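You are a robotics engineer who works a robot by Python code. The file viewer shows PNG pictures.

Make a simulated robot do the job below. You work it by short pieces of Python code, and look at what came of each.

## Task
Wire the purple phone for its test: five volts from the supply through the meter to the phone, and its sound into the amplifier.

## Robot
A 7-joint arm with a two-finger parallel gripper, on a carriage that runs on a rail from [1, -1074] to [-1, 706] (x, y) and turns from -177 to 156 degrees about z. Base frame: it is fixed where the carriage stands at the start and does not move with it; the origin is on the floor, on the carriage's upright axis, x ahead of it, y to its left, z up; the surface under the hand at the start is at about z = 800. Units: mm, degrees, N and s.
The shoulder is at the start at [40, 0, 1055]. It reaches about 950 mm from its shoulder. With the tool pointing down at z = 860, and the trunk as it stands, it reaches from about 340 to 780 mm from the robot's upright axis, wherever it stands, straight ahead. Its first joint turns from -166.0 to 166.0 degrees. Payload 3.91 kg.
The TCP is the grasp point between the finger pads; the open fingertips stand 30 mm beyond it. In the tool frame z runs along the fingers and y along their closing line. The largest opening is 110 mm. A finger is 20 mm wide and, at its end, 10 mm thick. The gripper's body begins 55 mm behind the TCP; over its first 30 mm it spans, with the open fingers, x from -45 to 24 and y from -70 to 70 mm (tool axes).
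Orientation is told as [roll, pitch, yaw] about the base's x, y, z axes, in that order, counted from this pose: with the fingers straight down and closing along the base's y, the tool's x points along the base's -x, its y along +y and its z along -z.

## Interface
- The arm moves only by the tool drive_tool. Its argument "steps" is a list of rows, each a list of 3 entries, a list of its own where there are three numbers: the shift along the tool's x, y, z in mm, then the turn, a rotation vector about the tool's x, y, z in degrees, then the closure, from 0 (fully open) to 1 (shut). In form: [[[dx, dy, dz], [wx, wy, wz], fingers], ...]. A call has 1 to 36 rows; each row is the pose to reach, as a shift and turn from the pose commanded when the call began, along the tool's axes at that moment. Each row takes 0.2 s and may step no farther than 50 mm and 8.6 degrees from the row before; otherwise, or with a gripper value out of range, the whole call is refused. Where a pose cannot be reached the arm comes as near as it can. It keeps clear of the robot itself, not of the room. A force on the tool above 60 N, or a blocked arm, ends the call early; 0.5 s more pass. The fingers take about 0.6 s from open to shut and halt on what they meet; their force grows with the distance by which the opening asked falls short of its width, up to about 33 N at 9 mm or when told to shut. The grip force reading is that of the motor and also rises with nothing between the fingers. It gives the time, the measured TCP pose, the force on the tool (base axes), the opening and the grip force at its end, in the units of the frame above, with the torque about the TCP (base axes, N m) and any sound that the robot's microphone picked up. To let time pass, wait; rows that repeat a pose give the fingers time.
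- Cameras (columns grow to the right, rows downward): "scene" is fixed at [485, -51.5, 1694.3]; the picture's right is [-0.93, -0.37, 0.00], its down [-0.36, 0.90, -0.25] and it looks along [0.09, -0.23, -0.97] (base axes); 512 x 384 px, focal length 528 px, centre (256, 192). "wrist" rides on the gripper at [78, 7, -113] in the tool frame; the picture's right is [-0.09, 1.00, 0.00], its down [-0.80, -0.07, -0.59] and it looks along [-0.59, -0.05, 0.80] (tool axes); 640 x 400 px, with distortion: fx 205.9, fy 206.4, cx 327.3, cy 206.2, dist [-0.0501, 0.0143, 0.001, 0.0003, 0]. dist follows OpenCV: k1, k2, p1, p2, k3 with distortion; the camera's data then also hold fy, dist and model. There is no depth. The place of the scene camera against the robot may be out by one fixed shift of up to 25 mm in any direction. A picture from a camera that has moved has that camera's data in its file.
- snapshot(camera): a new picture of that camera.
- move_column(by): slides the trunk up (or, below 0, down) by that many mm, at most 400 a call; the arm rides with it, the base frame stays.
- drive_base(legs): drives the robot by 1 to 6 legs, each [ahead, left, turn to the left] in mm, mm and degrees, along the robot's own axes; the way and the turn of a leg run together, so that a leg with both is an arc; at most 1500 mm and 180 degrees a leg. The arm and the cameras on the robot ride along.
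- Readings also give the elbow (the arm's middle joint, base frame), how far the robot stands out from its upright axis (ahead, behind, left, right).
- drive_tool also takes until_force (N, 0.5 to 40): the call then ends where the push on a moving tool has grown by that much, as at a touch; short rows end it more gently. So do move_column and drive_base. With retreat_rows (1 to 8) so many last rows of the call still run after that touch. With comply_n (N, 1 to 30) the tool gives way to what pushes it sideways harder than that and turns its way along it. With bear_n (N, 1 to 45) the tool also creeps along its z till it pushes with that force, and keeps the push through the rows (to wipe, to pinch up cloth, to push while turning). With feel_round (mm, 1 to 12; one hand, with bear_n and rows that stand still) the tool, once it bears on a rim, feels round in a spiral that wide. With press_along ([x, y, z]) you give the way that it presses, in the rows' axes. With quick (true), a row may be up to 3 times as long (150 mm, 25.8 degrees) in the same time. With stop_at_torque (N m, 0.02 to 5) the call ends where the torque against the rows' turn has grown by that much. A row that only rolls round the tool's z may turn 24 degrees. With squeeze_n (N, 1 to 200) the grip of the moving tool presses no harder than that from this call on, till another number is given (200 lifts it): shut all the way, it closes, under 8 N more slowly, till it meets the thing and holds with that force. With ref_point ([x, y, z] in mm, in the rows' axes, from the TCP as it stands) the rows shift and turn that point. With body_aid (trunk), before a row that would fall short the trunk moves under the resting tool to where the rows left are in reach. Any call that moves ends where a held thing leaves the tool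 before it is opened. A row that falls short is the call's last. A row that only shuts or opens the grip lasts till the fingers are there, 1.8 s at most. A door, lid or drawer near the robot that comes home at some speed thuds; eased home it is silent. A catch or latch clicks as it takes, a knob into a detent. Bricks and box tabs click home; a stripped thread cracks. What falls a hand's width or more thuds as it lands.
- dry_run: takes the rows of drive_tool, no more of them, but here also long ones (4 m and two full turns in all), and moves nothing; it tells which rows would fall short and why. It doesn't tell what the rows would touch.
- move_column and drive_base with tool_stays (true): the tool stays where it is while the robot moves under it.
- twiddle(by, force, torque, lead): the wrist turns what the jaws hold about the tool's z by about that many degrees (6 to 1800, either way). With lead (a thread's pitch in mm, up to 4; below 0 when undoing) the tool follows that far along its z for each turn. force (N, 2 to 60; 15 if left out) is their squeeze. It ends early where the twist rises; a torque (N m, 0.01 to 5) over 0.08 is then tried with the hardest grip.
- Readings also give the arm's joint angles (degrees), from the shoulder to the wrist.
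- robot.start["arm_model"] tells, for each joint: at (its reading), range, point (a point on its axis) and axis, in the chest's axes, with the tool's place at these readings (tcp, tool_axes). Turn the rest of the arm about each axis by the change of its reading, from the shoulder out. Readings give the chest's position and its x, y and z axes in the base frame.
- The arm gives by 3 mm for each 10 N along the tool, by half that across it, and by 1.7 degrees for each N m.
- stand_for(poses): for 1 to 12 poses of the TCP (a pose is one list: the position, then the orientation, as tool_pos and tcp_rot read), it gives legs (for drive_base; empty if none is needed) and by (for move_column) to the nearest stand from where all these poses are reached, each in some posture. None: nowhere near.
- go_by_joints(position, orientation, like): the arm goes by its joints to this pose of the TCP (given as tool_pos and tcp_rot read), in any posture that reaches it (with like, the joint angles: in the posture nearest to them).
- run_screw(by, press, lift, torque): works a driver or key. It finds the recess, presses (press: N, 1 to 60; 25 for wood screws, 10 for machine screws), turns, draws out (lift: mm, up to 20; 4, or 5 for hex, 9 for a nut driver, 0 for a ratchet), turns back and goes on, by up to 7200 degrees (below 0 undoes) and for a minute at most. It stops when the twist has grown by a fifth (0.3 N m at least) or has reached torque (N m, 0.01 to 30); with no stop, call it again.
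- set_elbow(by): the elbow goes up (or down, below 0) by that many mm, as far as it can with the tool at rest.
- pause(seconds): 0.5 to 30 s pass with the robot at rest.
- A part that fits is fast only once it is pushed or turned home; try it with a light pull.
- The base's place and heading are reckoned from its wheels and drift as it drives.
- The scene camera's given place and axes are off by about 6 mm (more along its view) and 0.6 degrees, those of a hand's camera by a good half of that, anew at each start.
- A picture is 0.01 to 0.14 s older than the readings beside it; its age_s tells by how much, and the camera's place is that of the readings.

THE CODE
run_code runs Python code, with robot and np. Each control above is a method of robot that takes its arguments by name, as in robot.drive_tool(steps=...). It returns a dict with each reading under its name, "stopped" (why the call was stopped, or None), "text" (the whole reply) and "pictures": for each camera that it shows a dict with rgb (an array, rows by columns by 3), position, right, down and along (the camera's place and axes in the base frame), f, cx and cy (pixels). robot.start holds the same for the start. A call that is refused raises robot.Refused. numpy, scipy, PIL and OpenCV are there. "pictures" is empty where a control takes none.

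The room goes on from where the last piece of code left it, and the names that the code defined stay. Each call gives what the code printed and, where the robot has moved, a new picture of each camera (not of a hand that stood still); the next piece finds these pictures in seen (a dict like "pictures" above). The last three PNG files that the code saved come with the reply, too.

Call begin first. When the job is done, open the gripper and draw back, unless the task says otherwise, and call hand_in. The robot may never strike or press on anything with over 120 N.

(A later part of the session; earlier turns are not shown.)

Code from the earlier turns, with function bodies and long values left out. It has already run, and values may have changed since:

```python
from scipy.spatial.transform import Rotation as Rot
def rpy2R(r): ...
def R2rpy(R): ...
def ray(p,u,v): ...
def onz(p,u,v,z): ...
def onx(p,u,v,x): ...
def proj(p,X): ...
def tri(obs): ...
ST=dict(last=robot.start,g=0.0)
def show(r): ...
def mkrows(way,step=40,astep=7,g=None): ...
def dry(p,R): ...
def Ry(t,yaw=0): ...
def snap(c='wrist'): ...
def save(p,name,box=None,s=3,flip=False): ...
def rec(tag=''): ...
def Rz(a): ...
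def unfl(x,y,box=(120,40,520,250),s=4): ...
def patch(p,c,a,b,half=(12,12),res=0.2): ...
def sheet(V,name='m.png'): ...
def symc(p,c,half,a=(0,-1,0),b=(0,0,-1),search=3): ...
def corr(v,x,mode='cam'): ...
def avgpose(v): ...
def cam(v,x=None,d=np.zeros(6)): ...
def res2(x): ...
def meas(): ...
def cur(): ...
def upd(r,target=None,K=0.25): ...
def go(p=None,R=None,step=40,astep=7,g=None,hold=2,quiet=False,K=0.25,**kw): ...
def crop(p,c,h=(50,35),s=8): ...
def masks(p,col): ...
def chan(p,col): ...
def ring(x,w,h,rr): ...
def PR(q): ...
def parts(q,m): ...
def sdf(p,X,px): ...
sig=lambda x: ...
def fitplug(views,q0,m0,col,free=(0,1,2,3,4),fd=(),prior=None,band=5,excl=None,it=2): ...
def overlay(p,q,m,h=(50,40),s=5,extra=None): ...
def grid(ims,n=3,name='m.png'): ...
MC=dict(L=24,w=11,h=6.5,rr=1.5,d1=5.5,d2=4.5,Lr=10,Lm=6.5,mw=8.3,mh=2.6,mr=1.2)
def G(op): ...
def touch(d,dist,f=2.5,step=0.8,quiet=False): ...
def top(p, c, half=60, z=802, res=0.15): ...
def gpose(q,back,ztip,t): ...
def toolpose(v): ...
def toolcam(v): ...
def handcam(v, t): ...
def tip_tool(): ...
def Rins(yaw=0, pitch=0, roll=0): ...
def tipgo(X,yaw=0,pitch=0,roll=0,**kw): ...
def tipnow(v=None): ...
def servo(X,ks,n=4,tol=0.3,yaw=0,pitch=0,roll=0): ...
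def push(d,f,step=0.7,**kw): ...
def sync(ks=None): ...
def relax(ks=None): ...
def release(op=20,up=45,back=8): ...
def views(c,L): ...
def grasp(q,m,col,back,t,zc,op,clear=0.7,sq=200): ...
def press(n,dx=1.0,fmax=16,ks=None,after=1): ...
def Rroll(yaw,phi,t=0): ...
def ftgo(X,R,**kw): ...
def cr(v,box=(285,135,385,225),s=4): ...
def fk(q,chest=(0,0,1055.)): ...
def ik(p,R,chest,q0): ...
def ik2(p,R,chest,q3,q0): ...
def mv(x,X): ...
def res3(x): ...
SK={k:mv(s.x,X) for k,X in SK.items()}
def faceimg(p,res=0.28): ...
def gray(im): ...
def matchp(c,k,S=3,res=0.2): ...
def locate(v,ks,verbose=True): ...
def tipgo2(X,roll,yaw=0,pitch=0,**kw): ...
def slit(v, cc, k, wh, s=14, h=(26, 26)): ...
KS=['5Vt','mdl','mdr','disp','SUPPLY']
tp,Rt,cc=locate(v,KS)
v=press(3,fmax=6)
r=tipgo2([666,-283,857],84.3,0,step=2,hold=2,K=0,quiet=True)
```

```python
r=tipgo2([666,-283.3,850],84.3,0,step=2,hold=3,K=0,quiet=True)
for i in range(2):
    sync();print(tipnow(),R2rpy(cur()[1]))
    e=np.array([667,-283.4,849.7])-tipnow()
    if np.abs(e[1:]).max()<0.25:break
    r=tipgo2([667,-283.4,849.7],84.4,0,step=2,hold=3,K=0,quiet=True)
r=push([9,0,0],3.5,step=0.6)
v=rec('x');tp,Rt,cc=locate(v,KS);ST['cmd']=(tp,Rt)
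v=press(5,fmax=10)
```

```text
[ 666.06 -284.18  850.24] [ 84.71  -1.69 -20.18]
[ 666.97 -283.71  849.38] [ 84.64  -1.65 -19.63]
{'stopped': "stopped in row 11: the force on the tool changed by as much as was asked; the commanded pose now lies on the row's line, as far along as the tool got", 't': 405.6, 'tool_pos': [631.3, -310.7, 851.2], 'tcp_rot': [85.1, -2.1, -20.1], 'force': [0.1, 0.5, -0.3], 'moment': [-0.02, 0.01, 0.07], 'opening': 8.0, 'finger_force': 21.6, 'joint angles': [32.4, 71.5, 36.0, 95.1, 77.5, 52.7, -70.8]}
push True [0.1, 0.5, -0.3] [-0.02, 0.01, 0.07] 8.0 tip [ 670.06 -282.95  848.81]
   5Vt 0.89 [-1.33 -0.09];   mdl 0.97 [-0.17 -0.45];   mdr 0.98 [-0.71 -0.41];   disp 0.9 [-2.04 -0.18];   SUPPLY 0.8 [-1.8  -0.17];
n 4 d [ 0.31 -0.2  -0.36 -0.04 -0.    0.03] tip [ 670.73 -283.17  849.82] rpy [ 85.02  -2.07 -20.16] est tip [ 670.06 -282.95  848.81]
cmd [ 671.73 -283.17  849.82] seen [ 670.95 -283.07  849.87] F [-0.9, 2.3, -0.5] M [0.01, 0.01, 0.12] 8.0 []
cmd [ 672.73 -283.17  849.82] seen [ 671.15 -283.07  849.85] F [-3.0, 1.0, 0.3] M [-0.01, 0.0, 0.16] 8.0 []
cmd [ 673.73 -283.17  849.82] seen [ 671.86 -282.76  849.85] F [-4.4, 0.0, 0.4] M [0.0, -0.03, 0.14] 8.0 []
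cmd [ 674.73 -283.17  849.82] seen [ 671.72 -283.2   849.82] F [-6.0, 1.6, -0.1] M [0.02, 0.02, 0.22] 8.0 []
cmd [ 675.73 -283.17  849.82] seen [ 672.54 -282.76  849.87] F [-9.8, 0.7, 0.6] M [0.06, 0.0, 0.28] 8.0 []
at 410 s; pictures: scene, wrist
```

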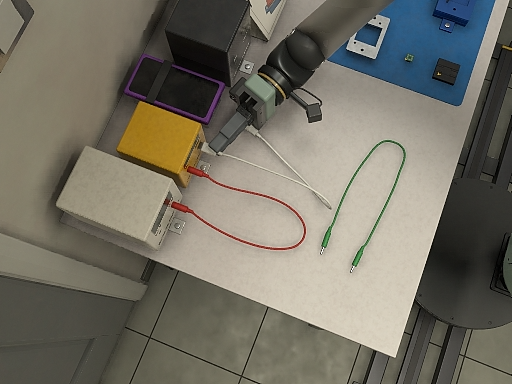

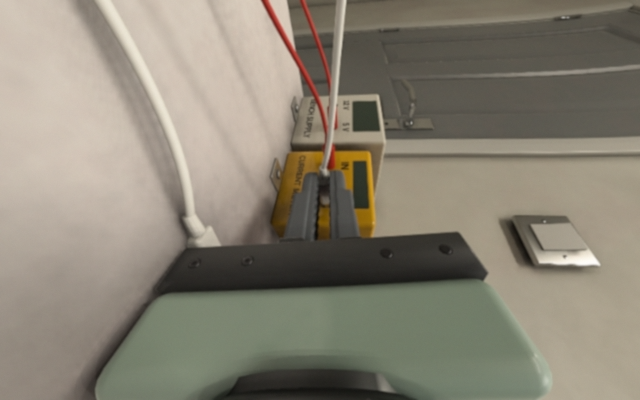

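```python
p,R=cur();r=go(p+[0,0.35,-0.05],R,hold=2,K=0,quiet=True)
v=press(7,fmax=17)
tp,Rt,cc=locate(v,KS);slit(v,cc,'mOUT',(13,5.3,.3))
```

```text
cmd [ 676.73 -282.82  849.77] seen [ 672.76 -282.69  849.88] F [-9.0, 1.1, 0.3] M [0.05, 0.01, 0.25] 8.0 []
cmd [ 677.73 -282.82  849.77] seen [ 673.8  -282.13  849.92] F [-13.3, -0.8, 1.5] M [0.08, 0.04, 0.31] 8.0 []
cmd [ 678.73 -282.82  849.77] seen [ 673.58 -282.59  849.82] F [-11.1, 0.2, 1.3] M [0.12, 0.01, 0.29] 8.0 []
cmd [ 679.73 -282.82  849.77] seen [ 673.93 -282.7   849.82] F [-11.3, -0.2, 0.7] M [0.06, 0.03, 0.34] 8.0 []
cmd [ 680.73 -282.82  849.77] seen [ 674.81 -282.36  849.87] F [-12.7, 0.4, 0.1] M [0.1, -0.01, 0.39] 8.0 []
cmd [ 674.52 -282.33  849.85] seen [ 675.26 -282.58  849.83] F [-14.0, 0.2, -0.2] M [0.13, 0.03, 0.43] 8.0 []
cmd [ 675.52 -282.33  849.85] seen [ 676.39 -282.54  849.87] F [-14.7, -0.1, 1.2] M [0.1, -0.02, 0.38] 8.0 []
   5Vt 0.9 [-0.65 -0.19];   mdl 0.98 [ 0.43 -0.75];   mdr 0.99 [-0.11 -0.72];   disp 0.9 [-1.13 -0.24];   SUPPLY 0.79 [-1.16 -0.35];
n 4 d [ 0.12  0.17 -0.68 -0.02 -0.    0.05] tip [ 676.39 -282.54  849.87] rpy [ 84.83  -2.   -19.03] est tip [ 675.52 -282.33  849.85]
at 418 s; pictures: scene, wrist, m.png
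```

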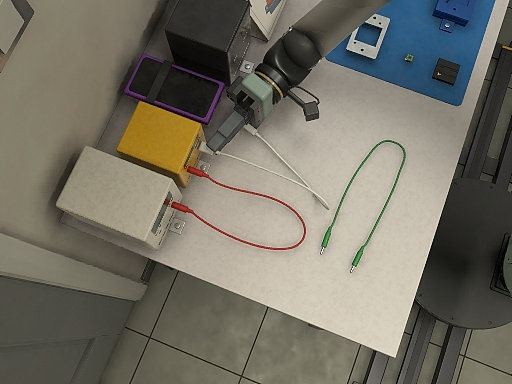

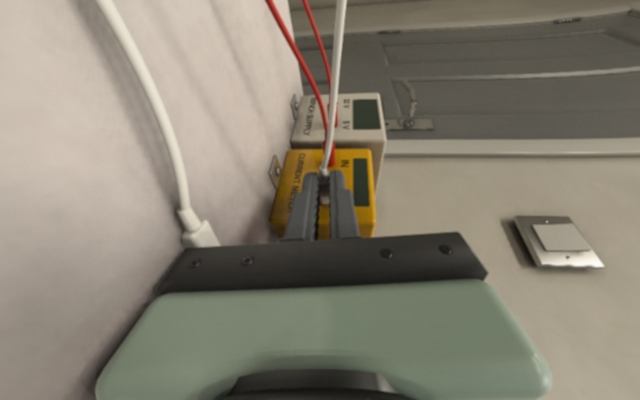

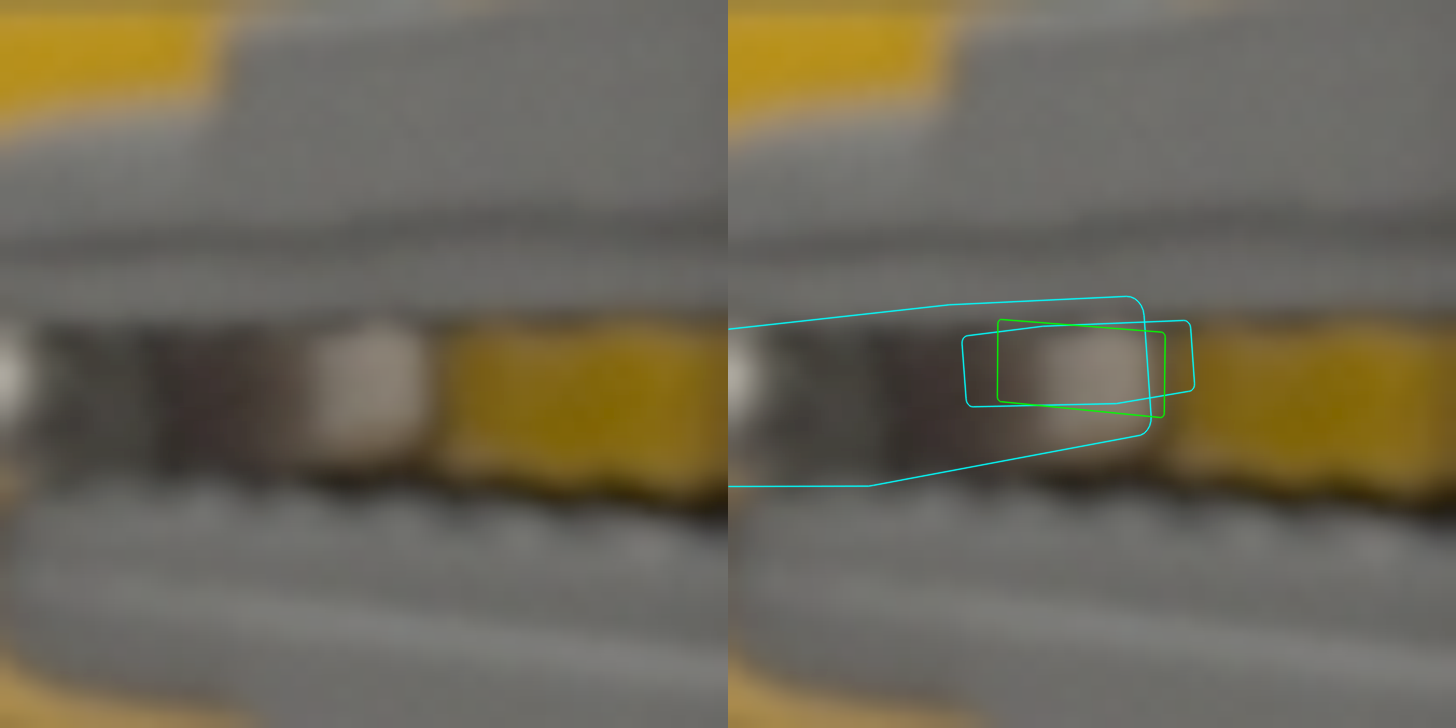

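```python
def upd(r,target=None,K=0.25):
    ST['last']=r;pm,Rm=meas()
    if target is None or r['stopped'] or np.linalg.norm(pm-target[0])>16: ST['cmd']=(pm,Rm);return
    p,R=target
    ST['cmd']=(p+K*(pm-p),R@Rot.from_rotvec(K*Rot.from_matrix(R.T@Rm).as_rotvec()).as_matrix())
p,R=cur();ST['cmd']=(p+[7.2,-0.5,-0.1],R)
v=press(9,fmax=22,after=2)
tp,Rt,cc=locate(v,KS);slit(v,cc,'mOUT',(13,5.3,.3))
```

```text
cmd [ 683.72 -282.83  849.75] seen [ 677.72 -282.28  849.87] F [-12.9, 0.8, 1.6] M [0.09, 0.0, 0.37] 8.0 ['heard: snap']
cmd [ 684.72 -282.83  849.75] seen [ 678.63 -282.36  849.88] F [-12.3, 1.6, 1.5] M [0.11, 0.03, 0.4] 8.0 []
cmd [ 685.72 -282.83  849.75] seen [ 679.17 -282.25  849.87] F [-16.4, -0.6, 0.8] M [0.1, 0.01, 0.46] 8.0 []
   5Vt 0.89 [0.01 0.32];   mdl 0.98 [ 1.04 -0.06];   mdr 0.99 [ 0.2  -0.04];   disp 0.89 [-0.42  0.48];   SUPPLY 0.79 [-0.24 -0.01];
n 4 d [-0.12  0.24 -0.1  -0.    0.02  0.04] tip [ 679.17 -282.25  849.87] rpy [ 84.86  -2.08 -18.92] est tip [ 685.72 -282.83  849.75]
at 420 s; pictures: scene, wrist, m.png
```

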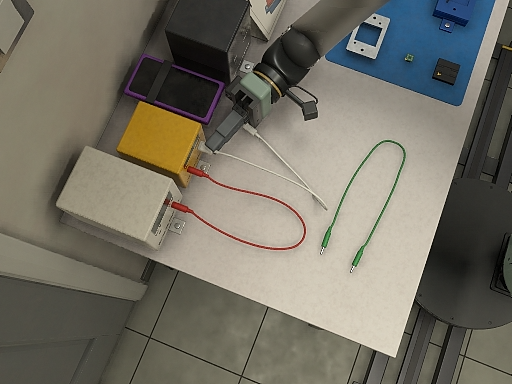

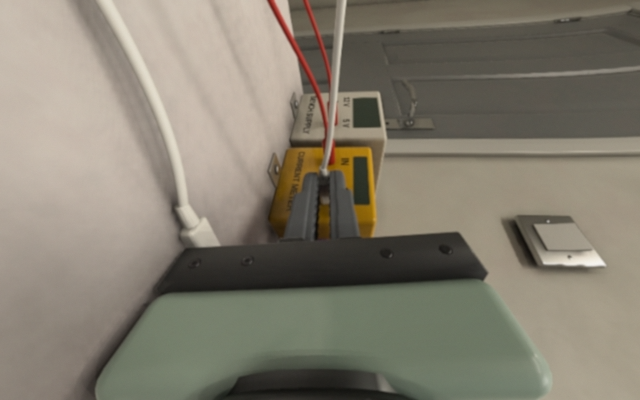

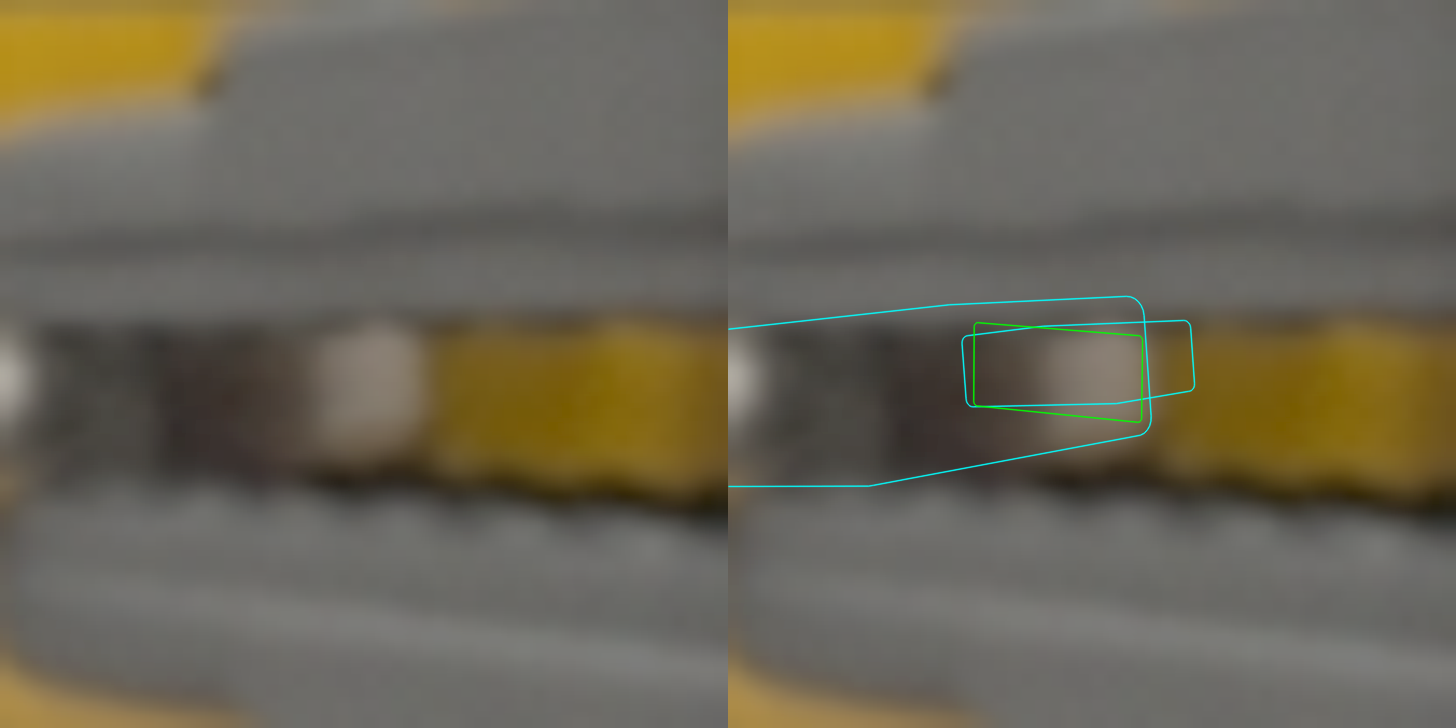

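```python
v=press(3,fmax=21)
relax()
r=go(g=G(18),hold=3,squeeze_n=200);
p,R=cur()
r=go(p-R[:,2]*3+[0,0,2.5],R,step=2,hold=1,quiet=True)
r=go(p-R[:,2]*22+[-3,0,2.5],R,step=3,hold=1,until_force=4,quiet=True);print(r['force'])
r=go(p-R[:,2]*22+[-15,0,40],R,step=6,hold=2,until_force=5)
v=rec('x');save(v,'m.png',(130,60,430,260),5)
```

```text
cmd [ 686.72 -282.83  849.75] seen [ 679.22 -282.2   849.88] F [-17.9, -0.7, 1.5] M [0.08, 0.03, 0.45] 8.0 []
cmd [ 687.72 -282.83  849.75] seen [ 679.53 -282.02  849.91] F [-20.0, -0.3, 1.2] M [0.09, 0.01, 0.45] 8.0 []
cmd [ 688.72 -282.83  849.75] seen [ 679.29 -282.1   849.88] F [-23.9, -1.7, 1.0] M [0.13, 0.0, 0.57] 8.0 []
relaxed [1.6, 3.9, -0.6] [0.07, 0.0, 0.12]
{'stopped': None, 't': 426.9, 'tool_pos': [639.2, -312.5, 852.9], 'tcp_rot': [84.7, -2.2, -19.8], 'force': [-0.4, 0.3, 1.8], 'moment': [-0.01, 0.02, 0.01], 'opening': 18.0, 'finger_force': 0.1, 'joint angles': [31.7, 71.7, 35.6, 93.3, 76.5, 53.2, -69.1]}
[0.4, -0.1, 0.1]
{'stopped': None, 't': 432.0, 'tool_pos': [617.6, -332.8, 895.7], 'tcp_rot': [84.7, -2.2, -19.8], 'force': [-0.1, -0.1, 0.1], 'moment': [-0.01, 0.0, 0.03], 'opening': 18.0, 'finger_force': 0.1, 'joint angles': [36.0, 65.1, 36.7, 100.4, 76.8, 53.9, -68.6]}
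at 432 s; pictures: scene, wrist, m.png
```

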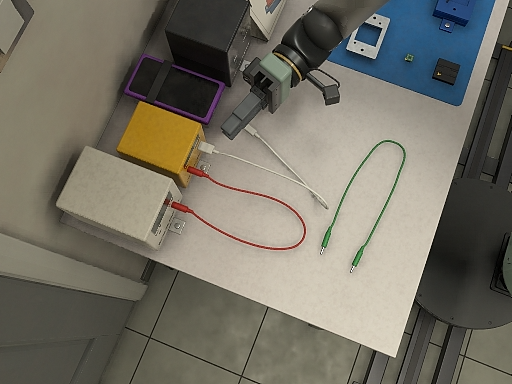

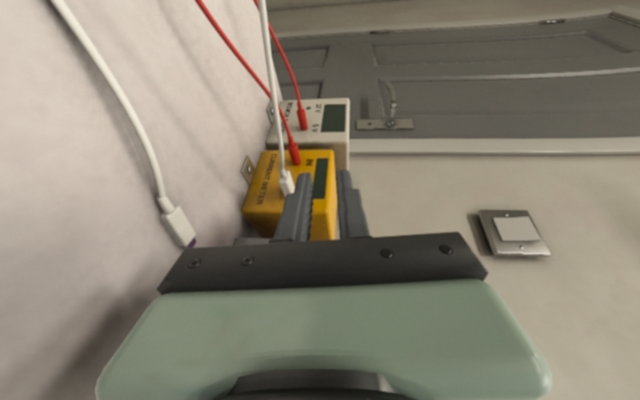

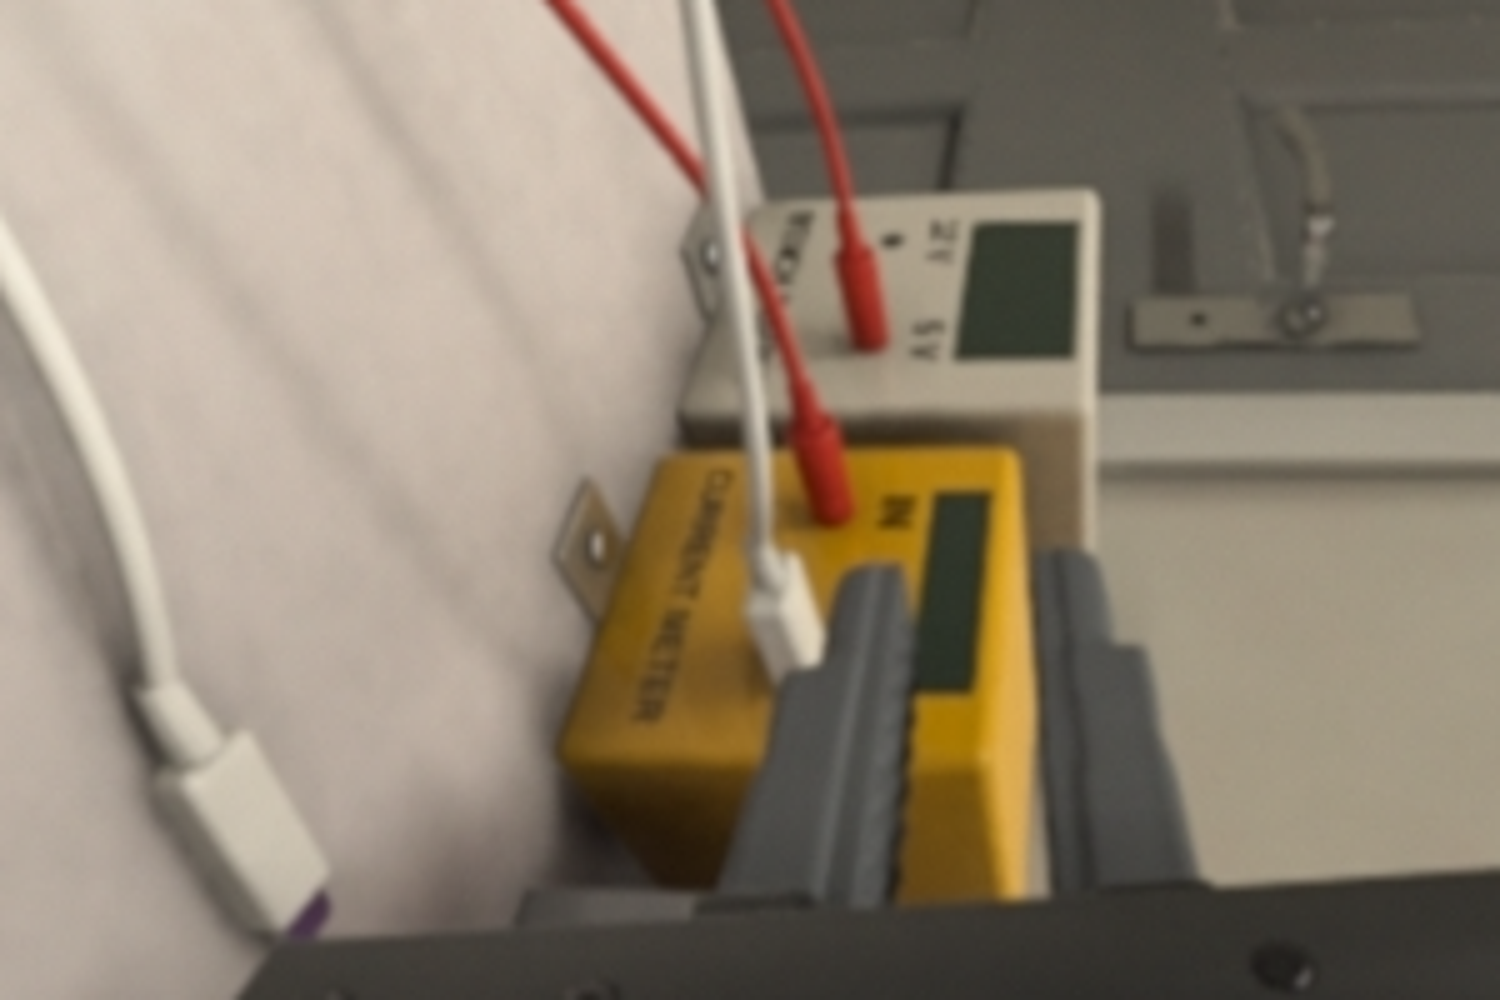

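```python
ftgo([590,-330,940],Rroll(0,80,20),step=12,hold=0,quiet=True)
for ph in(55,30,0): r=ftgo([585,-340,930],Rroll(0,ph,10+ph*0.12),astep=5,quiet=True,hold=0)
vs=[]
for X,R in[([615,-360,850],Ry(12,-25)),([590,-330,865],Ry(12,35)),([560,-365,865],Ry(8,-70))]:
    r=ftgo(X,R,g=G(70),hold=3,quiet=True);vs.append(cam(rec('g')));print(r['joint angles'])
grid([top(p,[605,-355],40,806.5,0.16) for p in vs],3)
```

```text
[-25.2, 41.3, -18.2, 98.2, 8.3, 32.6, 30.8]
[-3.3, 36.0, 9.0, 103.3, -0.4, 29.9, -24.4]
[-35.2, 39.7, -30.0, 102.0, 15.9, 42.4, 69.7]
at 447 s; pictures: scene, wrist, m.png
```

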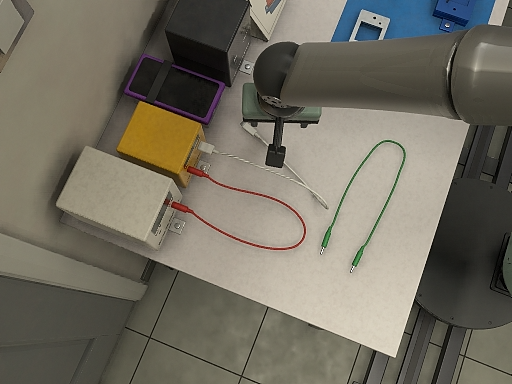

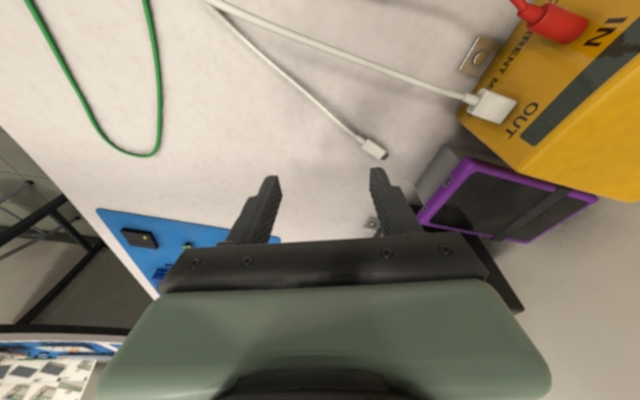

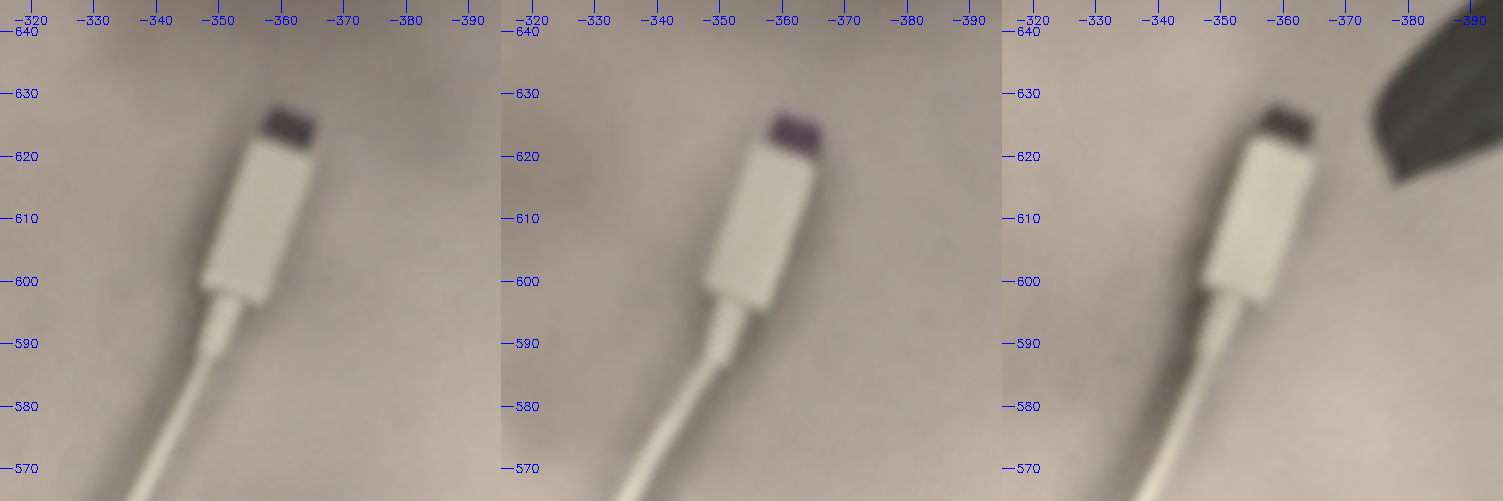

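```python
ftgo([580,-360,900],Ry(10,0),quiet=True,hold=0)
r=ftgo([590,-325,875],Ry(30,75),g=G(70),hold=3,quiet=True);vs.append(cam(rec('g')));print(r['joint angles'])
MC.update(L=24.5,w=11.3,h=6.5)
qC=np.array([621,-360.3,803.3,-19,0,0])
q,m,e=fitplug(vs,qC,MC,'w',free=range(6),fd=('w','L'),it=3);print(q,m['w'],m['L'],e)
grid([overlay(v,qC,MC,h=(45,32),s=8) for v in vs],2)
```

```text
[27.3, 44.3, 38.5, 103.0, 6.1, 31.3, -79.6]
[ 619.82 -359.38  805.03  -18.77   -1.34    2.79] 9.81410205197803 23.176795005216654 0.48094641630629953
at 452 s; pictures: scene, wrist, m.png
```

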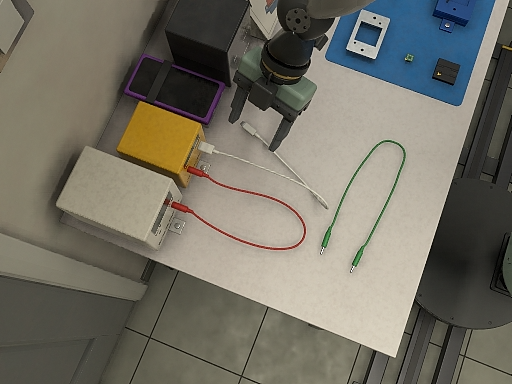

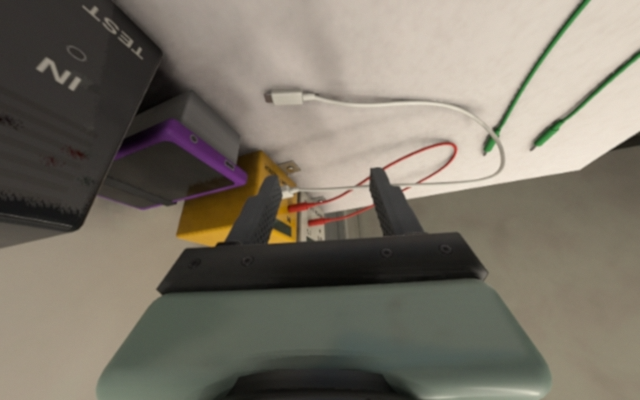

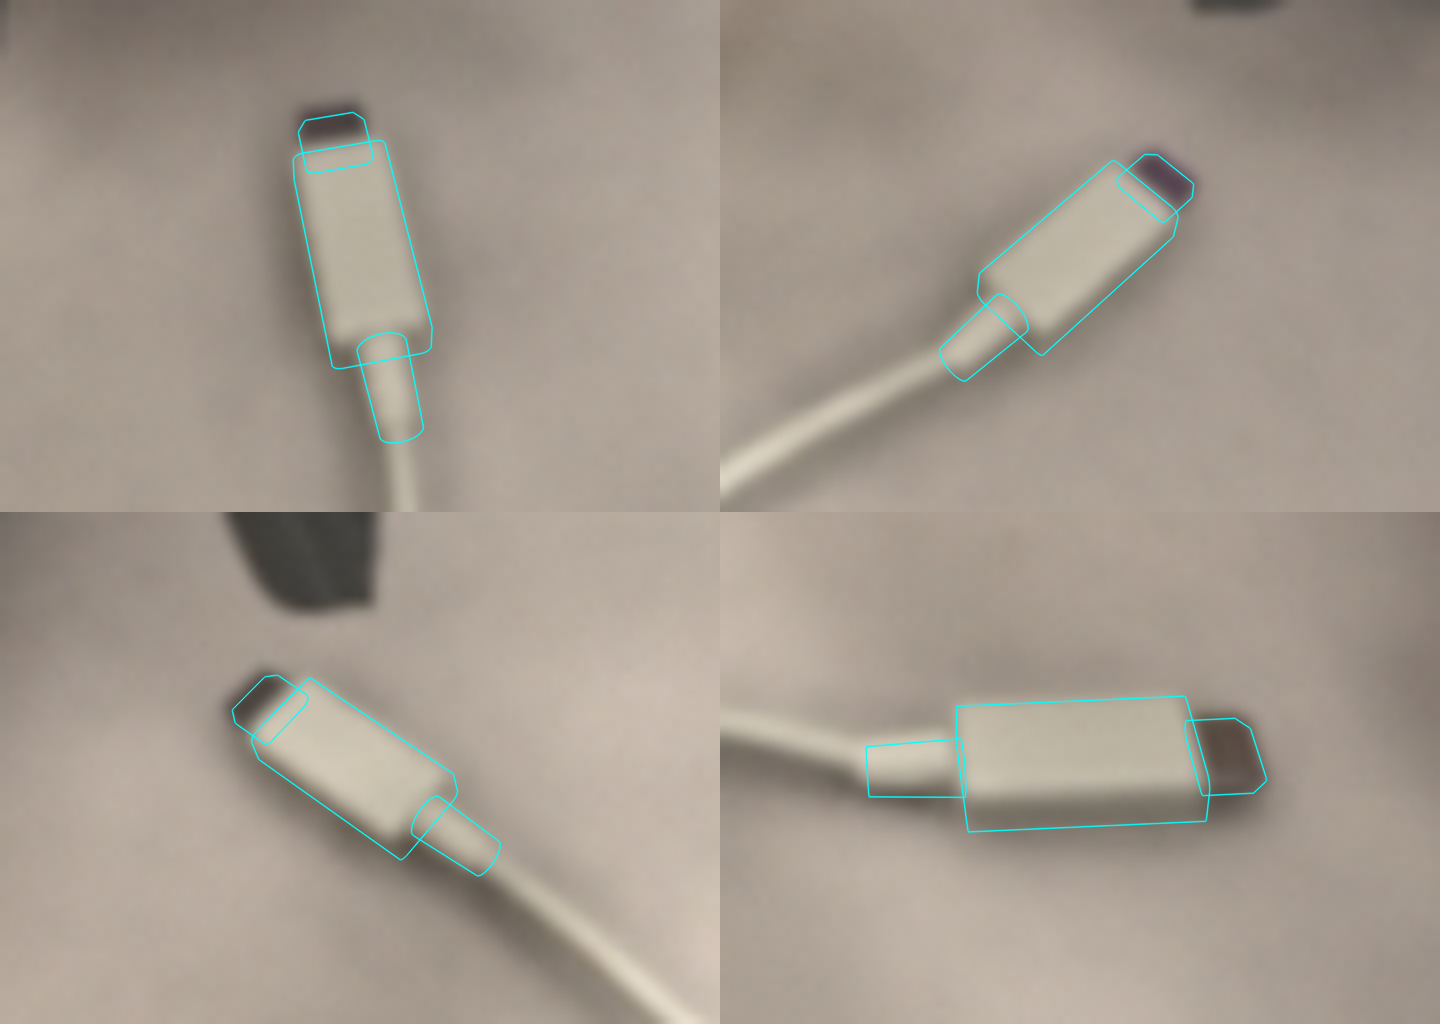

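```python
ftgo([595,-345,890],Ry(10,20),quiet=True,hold=0,g=G(22))
gp,gR=gpose(qC,15.5,801.3,6)
go(gp+[0,0,20],gR,hold=3,quiet=True)
r=go(gp+[0,0,2],gR,step=2.5,hold=2,until_force=3,quiet=True)
r=go(gp-[0,0,2.5],gR,step=0.5,hold=1,until_force=2)
v=rec('pregrip');tp,Rt=toolpose(v);print('ft',tp+30*Rt[:,2],R2rpy(Rt))
grid([overlay(handcam(v,6),[15.5,0,2.2,0,0,0],MC,h=(35,35),s=12)],1)
```

```text
{'stopped': "stopped in row 7: the force on the tool changed by as much as was asked; the commanded pose now lies on the row's line, as far along as the tool got", 't': 460.7, 'tool_pos': [604.2, -354.1, 830.7], 'tcp_rot': [-0.1, -6.0, -19.2], 'force': [0.2, 0.3, -0.5], 'moment': [-0.01, 0.01, -0.01], 'opening': 21.8, 'finger_force': 0.1, 'joint angles': [-19.8, 46.5, -12.7, 95.6, 10.9, 33.9, 21.8]}
ft [ 607.26 -355.03  801.21] [ -0.08  -6.02 -19.19]
at 461 s; pictures: scene, wrist, m.png
```

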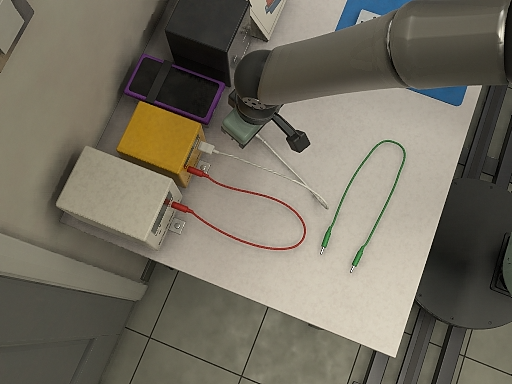

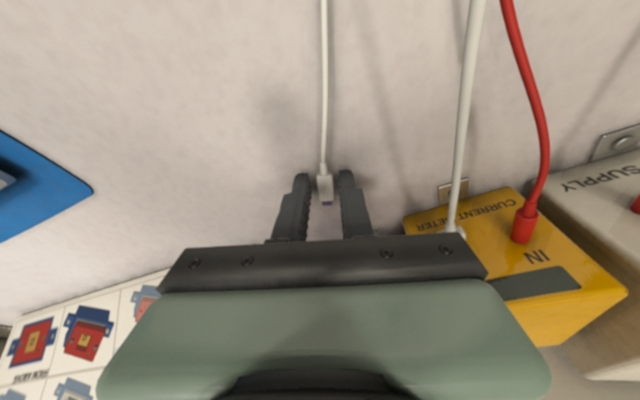

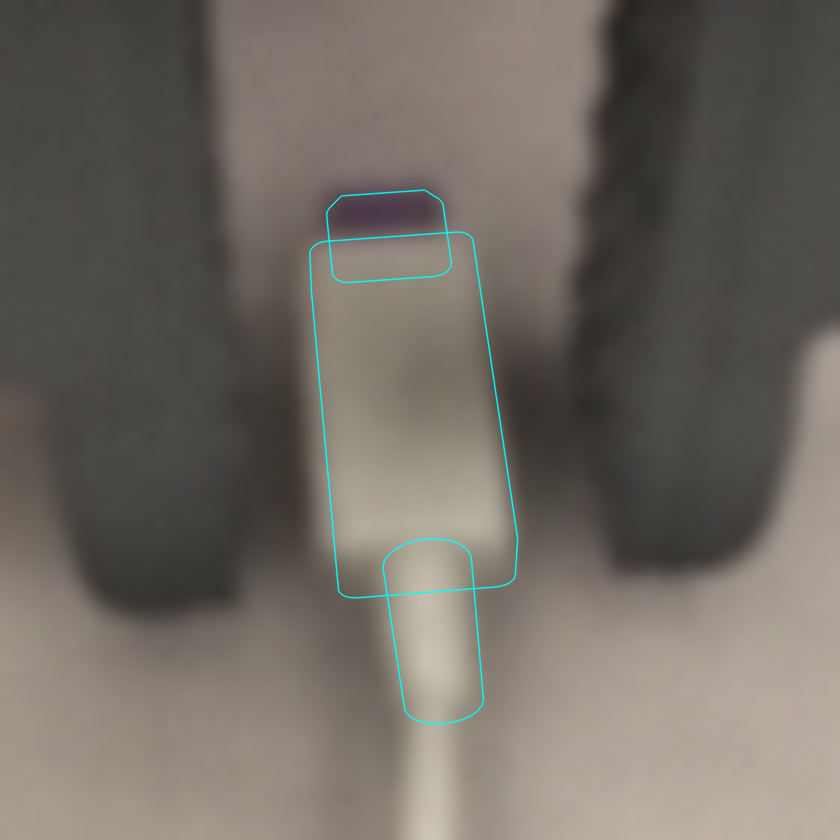

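```python
r=go(g=1,hold=6,squeeze_n=25)
v0=rec('grip')
p0,_=cur();r=go(p0+[0,0,40],step=6,hold=2,quiet=True)
v1=rec('lift')
HOLD=dict(t=6,q=np.array([15.6,0,2.2,0,0,0.]),m=MC,r0=0)
tipgo([655,-347,850],0,step=8,astep=4,hold=3)
v=rec('pre');KS=['pC','pJ','aINt','aOUTt','TEST','AMPL','METER','CURRENT','OUTt','mdr','mdl','INt']
tp,Rt,cc=locate(v,KS)
grid([overlay(handcam(x,6),HOLD['q'],MC,h=(30,35),s=8) for x in(v0,v1,v)],3)
```

```text
{'stopped': None, 't': 462.6, 'tool_pos': [602.7, -354.1, 830.4], 'tcp_rot': [-0.1, -6.0, -19.2], 'force': [-0.2, 0.0, 0.8], 'moment': [-0.03, -0.01, 0.02], 'opening': 11.1, 'finger_force': 22.9, 'joint angles': [-19.8, 46.5, -12.7, 95.8, 10.9, 33.8, 21.8]}
{'stopped': None, 't': 466.2, 'tool_pos': [629.5, -348.0, 877.8], 'tcp_rot': [0.1, -5.9, 0.4], 'force': [-0.5, 1.0, 0.5], 'moment': [0.03, -0.03, 0.01], 'opening': 11.1, 'finger_force': 22.5, 'joint angles': [-14.9, 44.0, -7.1, 89.7, 6.3, 40.8, 5.2]}
   pC 1.01 [-0.49  0.63];   pJ 0.79 [-1.69  0.7 ];   aINt 0.98 [0.25 0.36];   TEST 0.93 [0.5  0.36];   AMPL 0.93 [0.49 0.14];   OUTt 0.85 [0.06 0.92];   mdl 0.73 [-0.13  0.54];   INt 0.87 [0.15 1.26];
n 4 d [ 0.04  0.24  0.56 -0.01  0.06  0.14] tip [ 655.25 -346.85  850.57] rpy [ 0.3  -5.92  0.28] est tip [ 654.97 -347.19  850.03]
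at 466 s; pictures: scene, wrist, m.png
```

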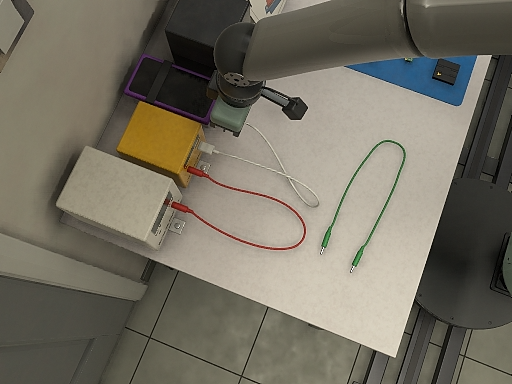

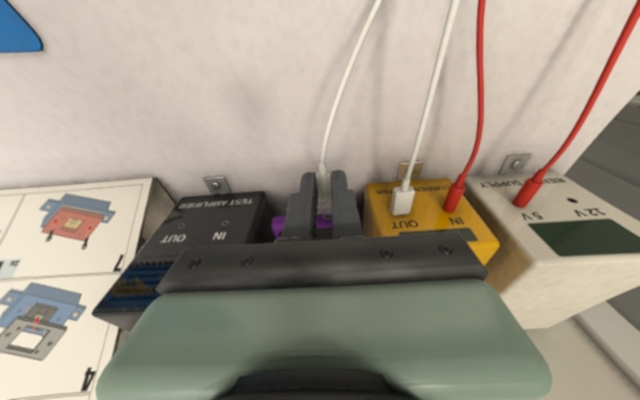

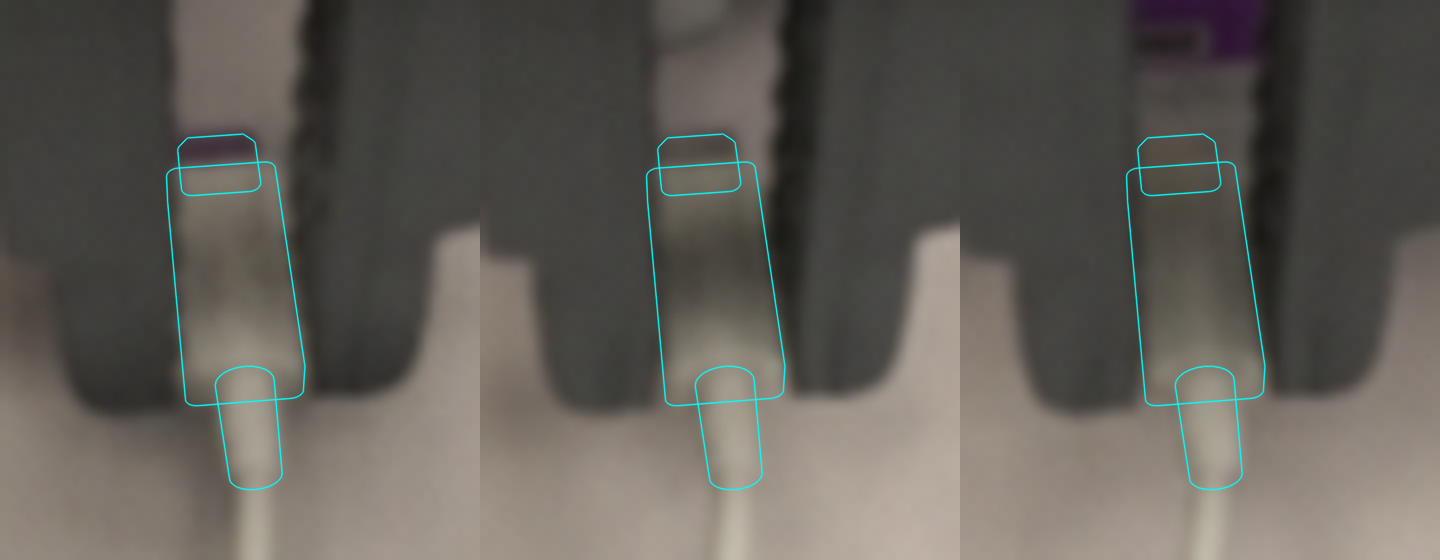

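```python
KS=['12V','12Vt','5Vt','aIN','aOUT','aINt','aOUTt','TEST','AMPL','OUTt','INt']
tp,Rt,cc=locate(v,KS);ST['cmd']=(tp,Rt)
tipgo(SK['pC']-[3.5,0,0],step=3,hold=3,K=0,quiet=True)
v,cc=servo(SK['pC']-[2.5,0,0],KS,n=5,tol=0.25)
locate(v,KS)
slit(v,cc,'pC',(9.1,3.3,.3))
```

```text
12V 0.0 [-0.16  1.25];   12Vt 0.95 [0.05 0.97];   5Vt 0.94 [-0.08  0.91];   aIN 0.07 [-0.04  0.58];   aOUT 0.15 [0.11 0.46];   aINt 0.98 [0.25 0.36];   TEST 0.93 [0.5  0.36];   AMPL 0.93 [0.49 0.14];   OUTt 0.85 [0.06 0.92];   INt 0.87 [0.15 1.26];
n 9 d [ 0.03  0.16  0.49 -0.02  0.05  0.09] tip [ 655.25 -346.97  850.51] rpy [ 0.26 -5.92  0.31] est tip [ 654.97 -347.19  850.03]
err [1.82 0.2  0.5 ] [-0.21 -6.01 -0.16]
err [-0.31 -0.04 -0.24] [ 0.08 -6.    0.13]
   12V 0.0 [ 0.53 -0.29];   12Vt 0.95 [ 0.74 -0.46];   5Vt 0.94 [ 0.47 -0.47];   aIN 0.1 [-1.   -1.04];   aOUT 0.08 [-1.29 -1.3 ];   aINt 0.98 [-0.82 -1.3 ];   aOUTt 0.97 [-1.   -1.33];   TEST 0.94 [-0.51 -1.75];   AMPL 0.91 [-0.77 -1.88];   OUTt 0.82 [ 0.16 -0.71];   INt 0.87 [ 0.38 -0.18];
n 10 d [-0.58 -0.   -0.23  0.04  0.    0.11] tip [ 668.13 -347.01  849.91] rpy [ 0.08 -6.    0.13] est tip [ 668.13 -347.01  849.91]
at 469 s; pictures: scene, wrist, m.png
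```

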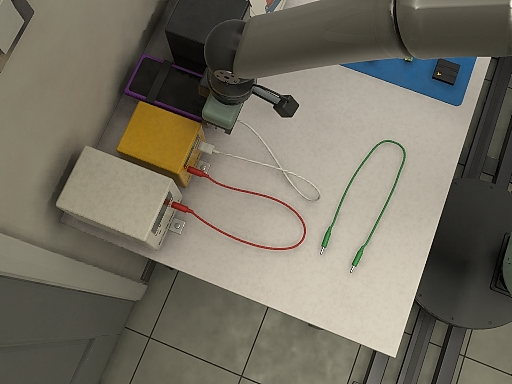

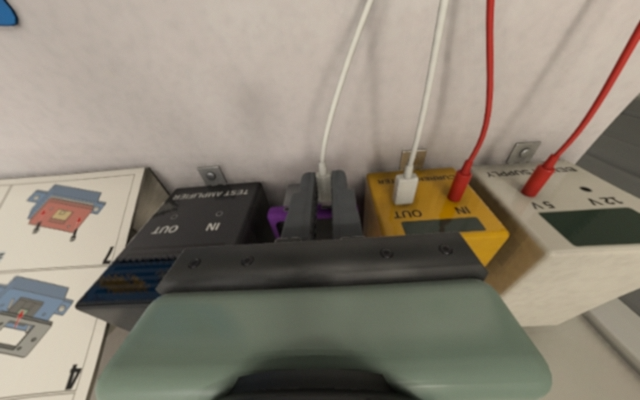

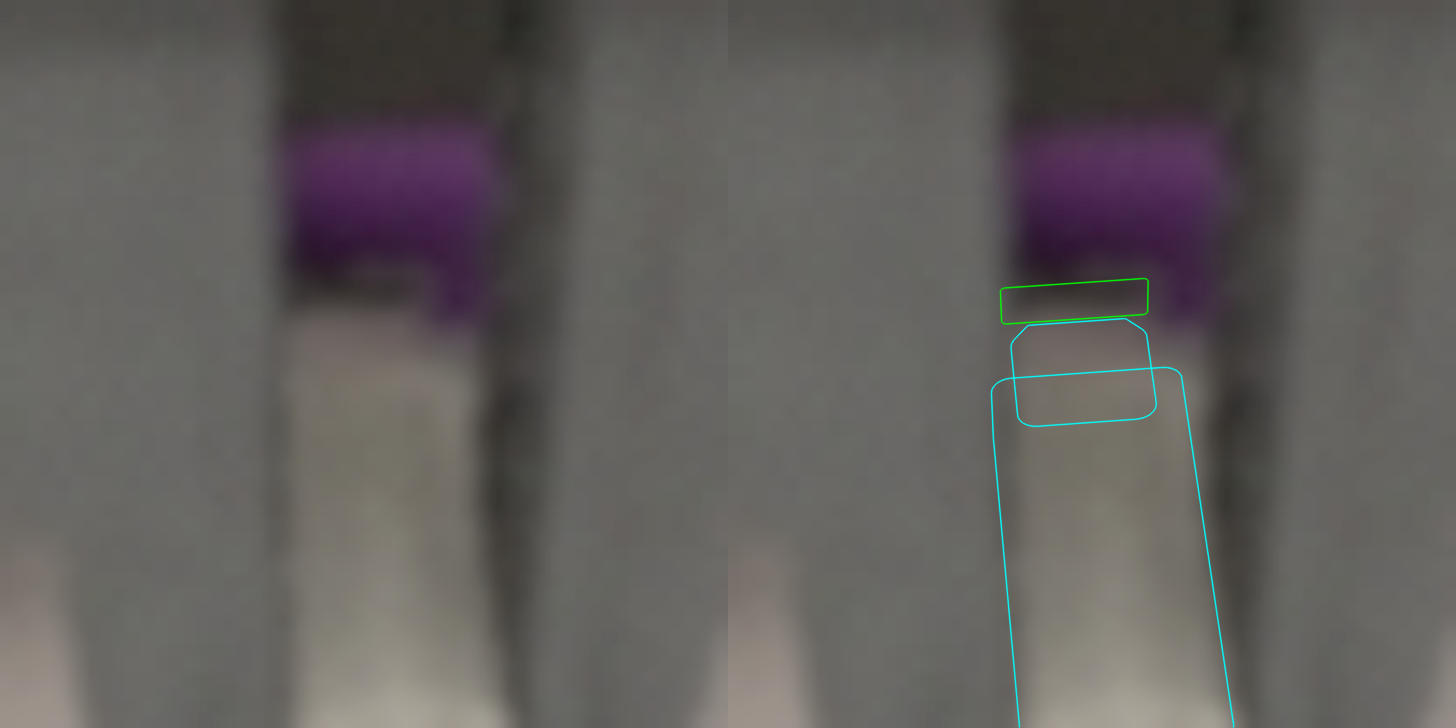

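```python
r=push([8,0,-0.2],3.5,step=0.6)
sync();print(tipnow())
v=press(5,fmax=9)
tp,Rt,cc=locate(v,KS,False);slit(v,cc,'pC',(9.1,3.3,.3))
```

```text
{'stopped': "stopped in row 8: the force on the tool changed by as much as was asked; the commanded pose now lies on the row's line, as far along as the tool got", 't': 470.7, 'tool_pos': [645.2, -346.6, 877.1], 'tcp_rot': [0.0, -6.1, 0.3], 'force': [0.0, 0.1, -1.2], 'moment': [0.02, 0.01, -0.04], 'opening': 11.1, 'finger_force': 22.5, 'joint angles': [-14.7, 46.0, -7.2, 85.9, 6.2, 42.5, 5.5]}
push True [0.0, 0.1, -1.2] [0.02, 0.01, -0.04] 11.1 tip [ 670.68 -346.47  849.51]
[ 670.93 -346.48  849.37]
cmd [ 671.93 -346.48  849.37] seen [ 670.93 -346.5   849.32] F [-3.1, 1.1, -1.5] M [0.05, 0.12, 0.03] 11.1 []
cmd [ 672.93 -346.48  849.37] seen [ 671.23 -346.51  849.26] F [-5.1, 0.9, 1.9] M [-0.01, 0.12, -0.04] 11.1 []
cmd [ 673.93 -346.48  849.37] seen [ 671.27 -346.49  849.28] F [-5.9, -0.7, 0.3] M [0.0, 0.15, -0.01] 11.1 []
cmd [ 674.93 -346.48  849.37] seen [ 671.62 -346.55  849.29] F [-6.7, -0.2, -0.1] M [-0.03, 0.21, 0.0] 11.1 []
cmd [ 675.93 -346.48  849.37] seen [ 672.51 -346.49  849.36] F [-8.3, -0.2, -1.2] M [0.02, 0.26, 0.02] 11.1 []
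at 475 s; pictures: scene, wrist, m.png
```

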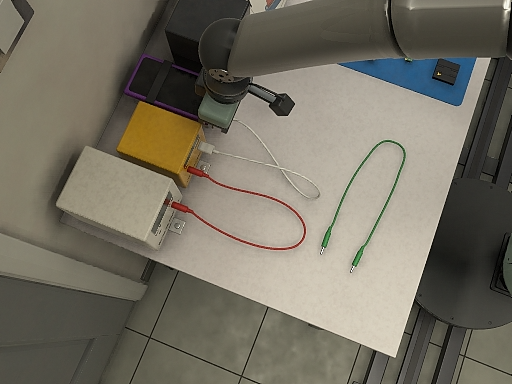

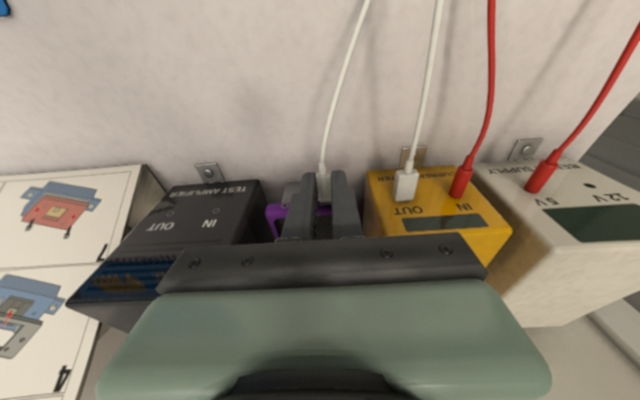

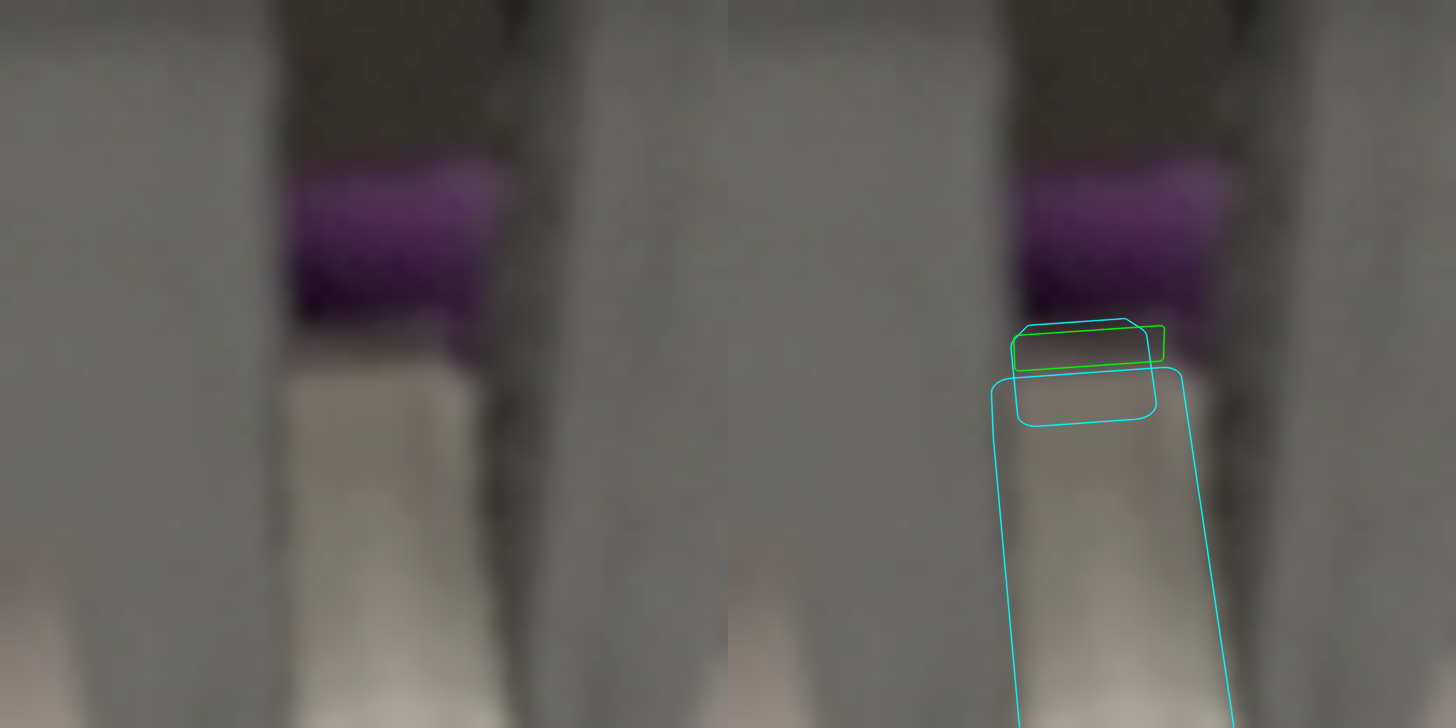

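```python
v=press(10,fmax=19,after=3)
tp,Rt,cc=locate(v,KS,False);slit(v,cc,'pC',(9.1,3.3,.3))
```

```text
cmd [ 676.93 -346.48  849.37] seen [ 672.95 -346.47  849.3 ] F [-9.9, 0.6, 1.7] M [0.01, 0.23, -0.02] 11.1 []
cmd [ 677.93 -346.48  849.37] seen [ 673.12 -346.55  849.25] F [-10.5, -0.3, 2.0] M [0.0, 0.25, 0.0] 11.1 []
cmd [ 678.93 -346.48  849.37] seen [ 675.16 -346.6   849.21] F [-8.7, -0.7, 1.4] M [0.01, 0.2, -0.01] 11.1 []
cmd [ 679.93 -346.48  849.37] seen [ 676.27 -346.47  849.19] F [-8.8, 0.7, 1.5] M [0.04, 0.24, 0.01] 11.1 ['heard: snap']
cmd [ 680.93 -346.48  849.37] seen [ 676.7  -346.54  849.25] F [-11.1, 0.1, 2.0] M [-0.01, 0.24, 0.04] 11.1 []
cmd [ 681.93 -346.48  849.37] seen [ 676.74 -346.48  849.2 ] F [-14.0, -0.1, 1.8] M [-0.01, 0.33, 0.01] 11.1 []
cmd [ 682.93 -346.48  849.37] seen [ 676.77 -346.51  849.18] F [-15.4, -0.6, 2.8] M [-0.04, 0.36, -0.06] 11.1 []
at 482 s; pictures: scene, wrist, m.png
```

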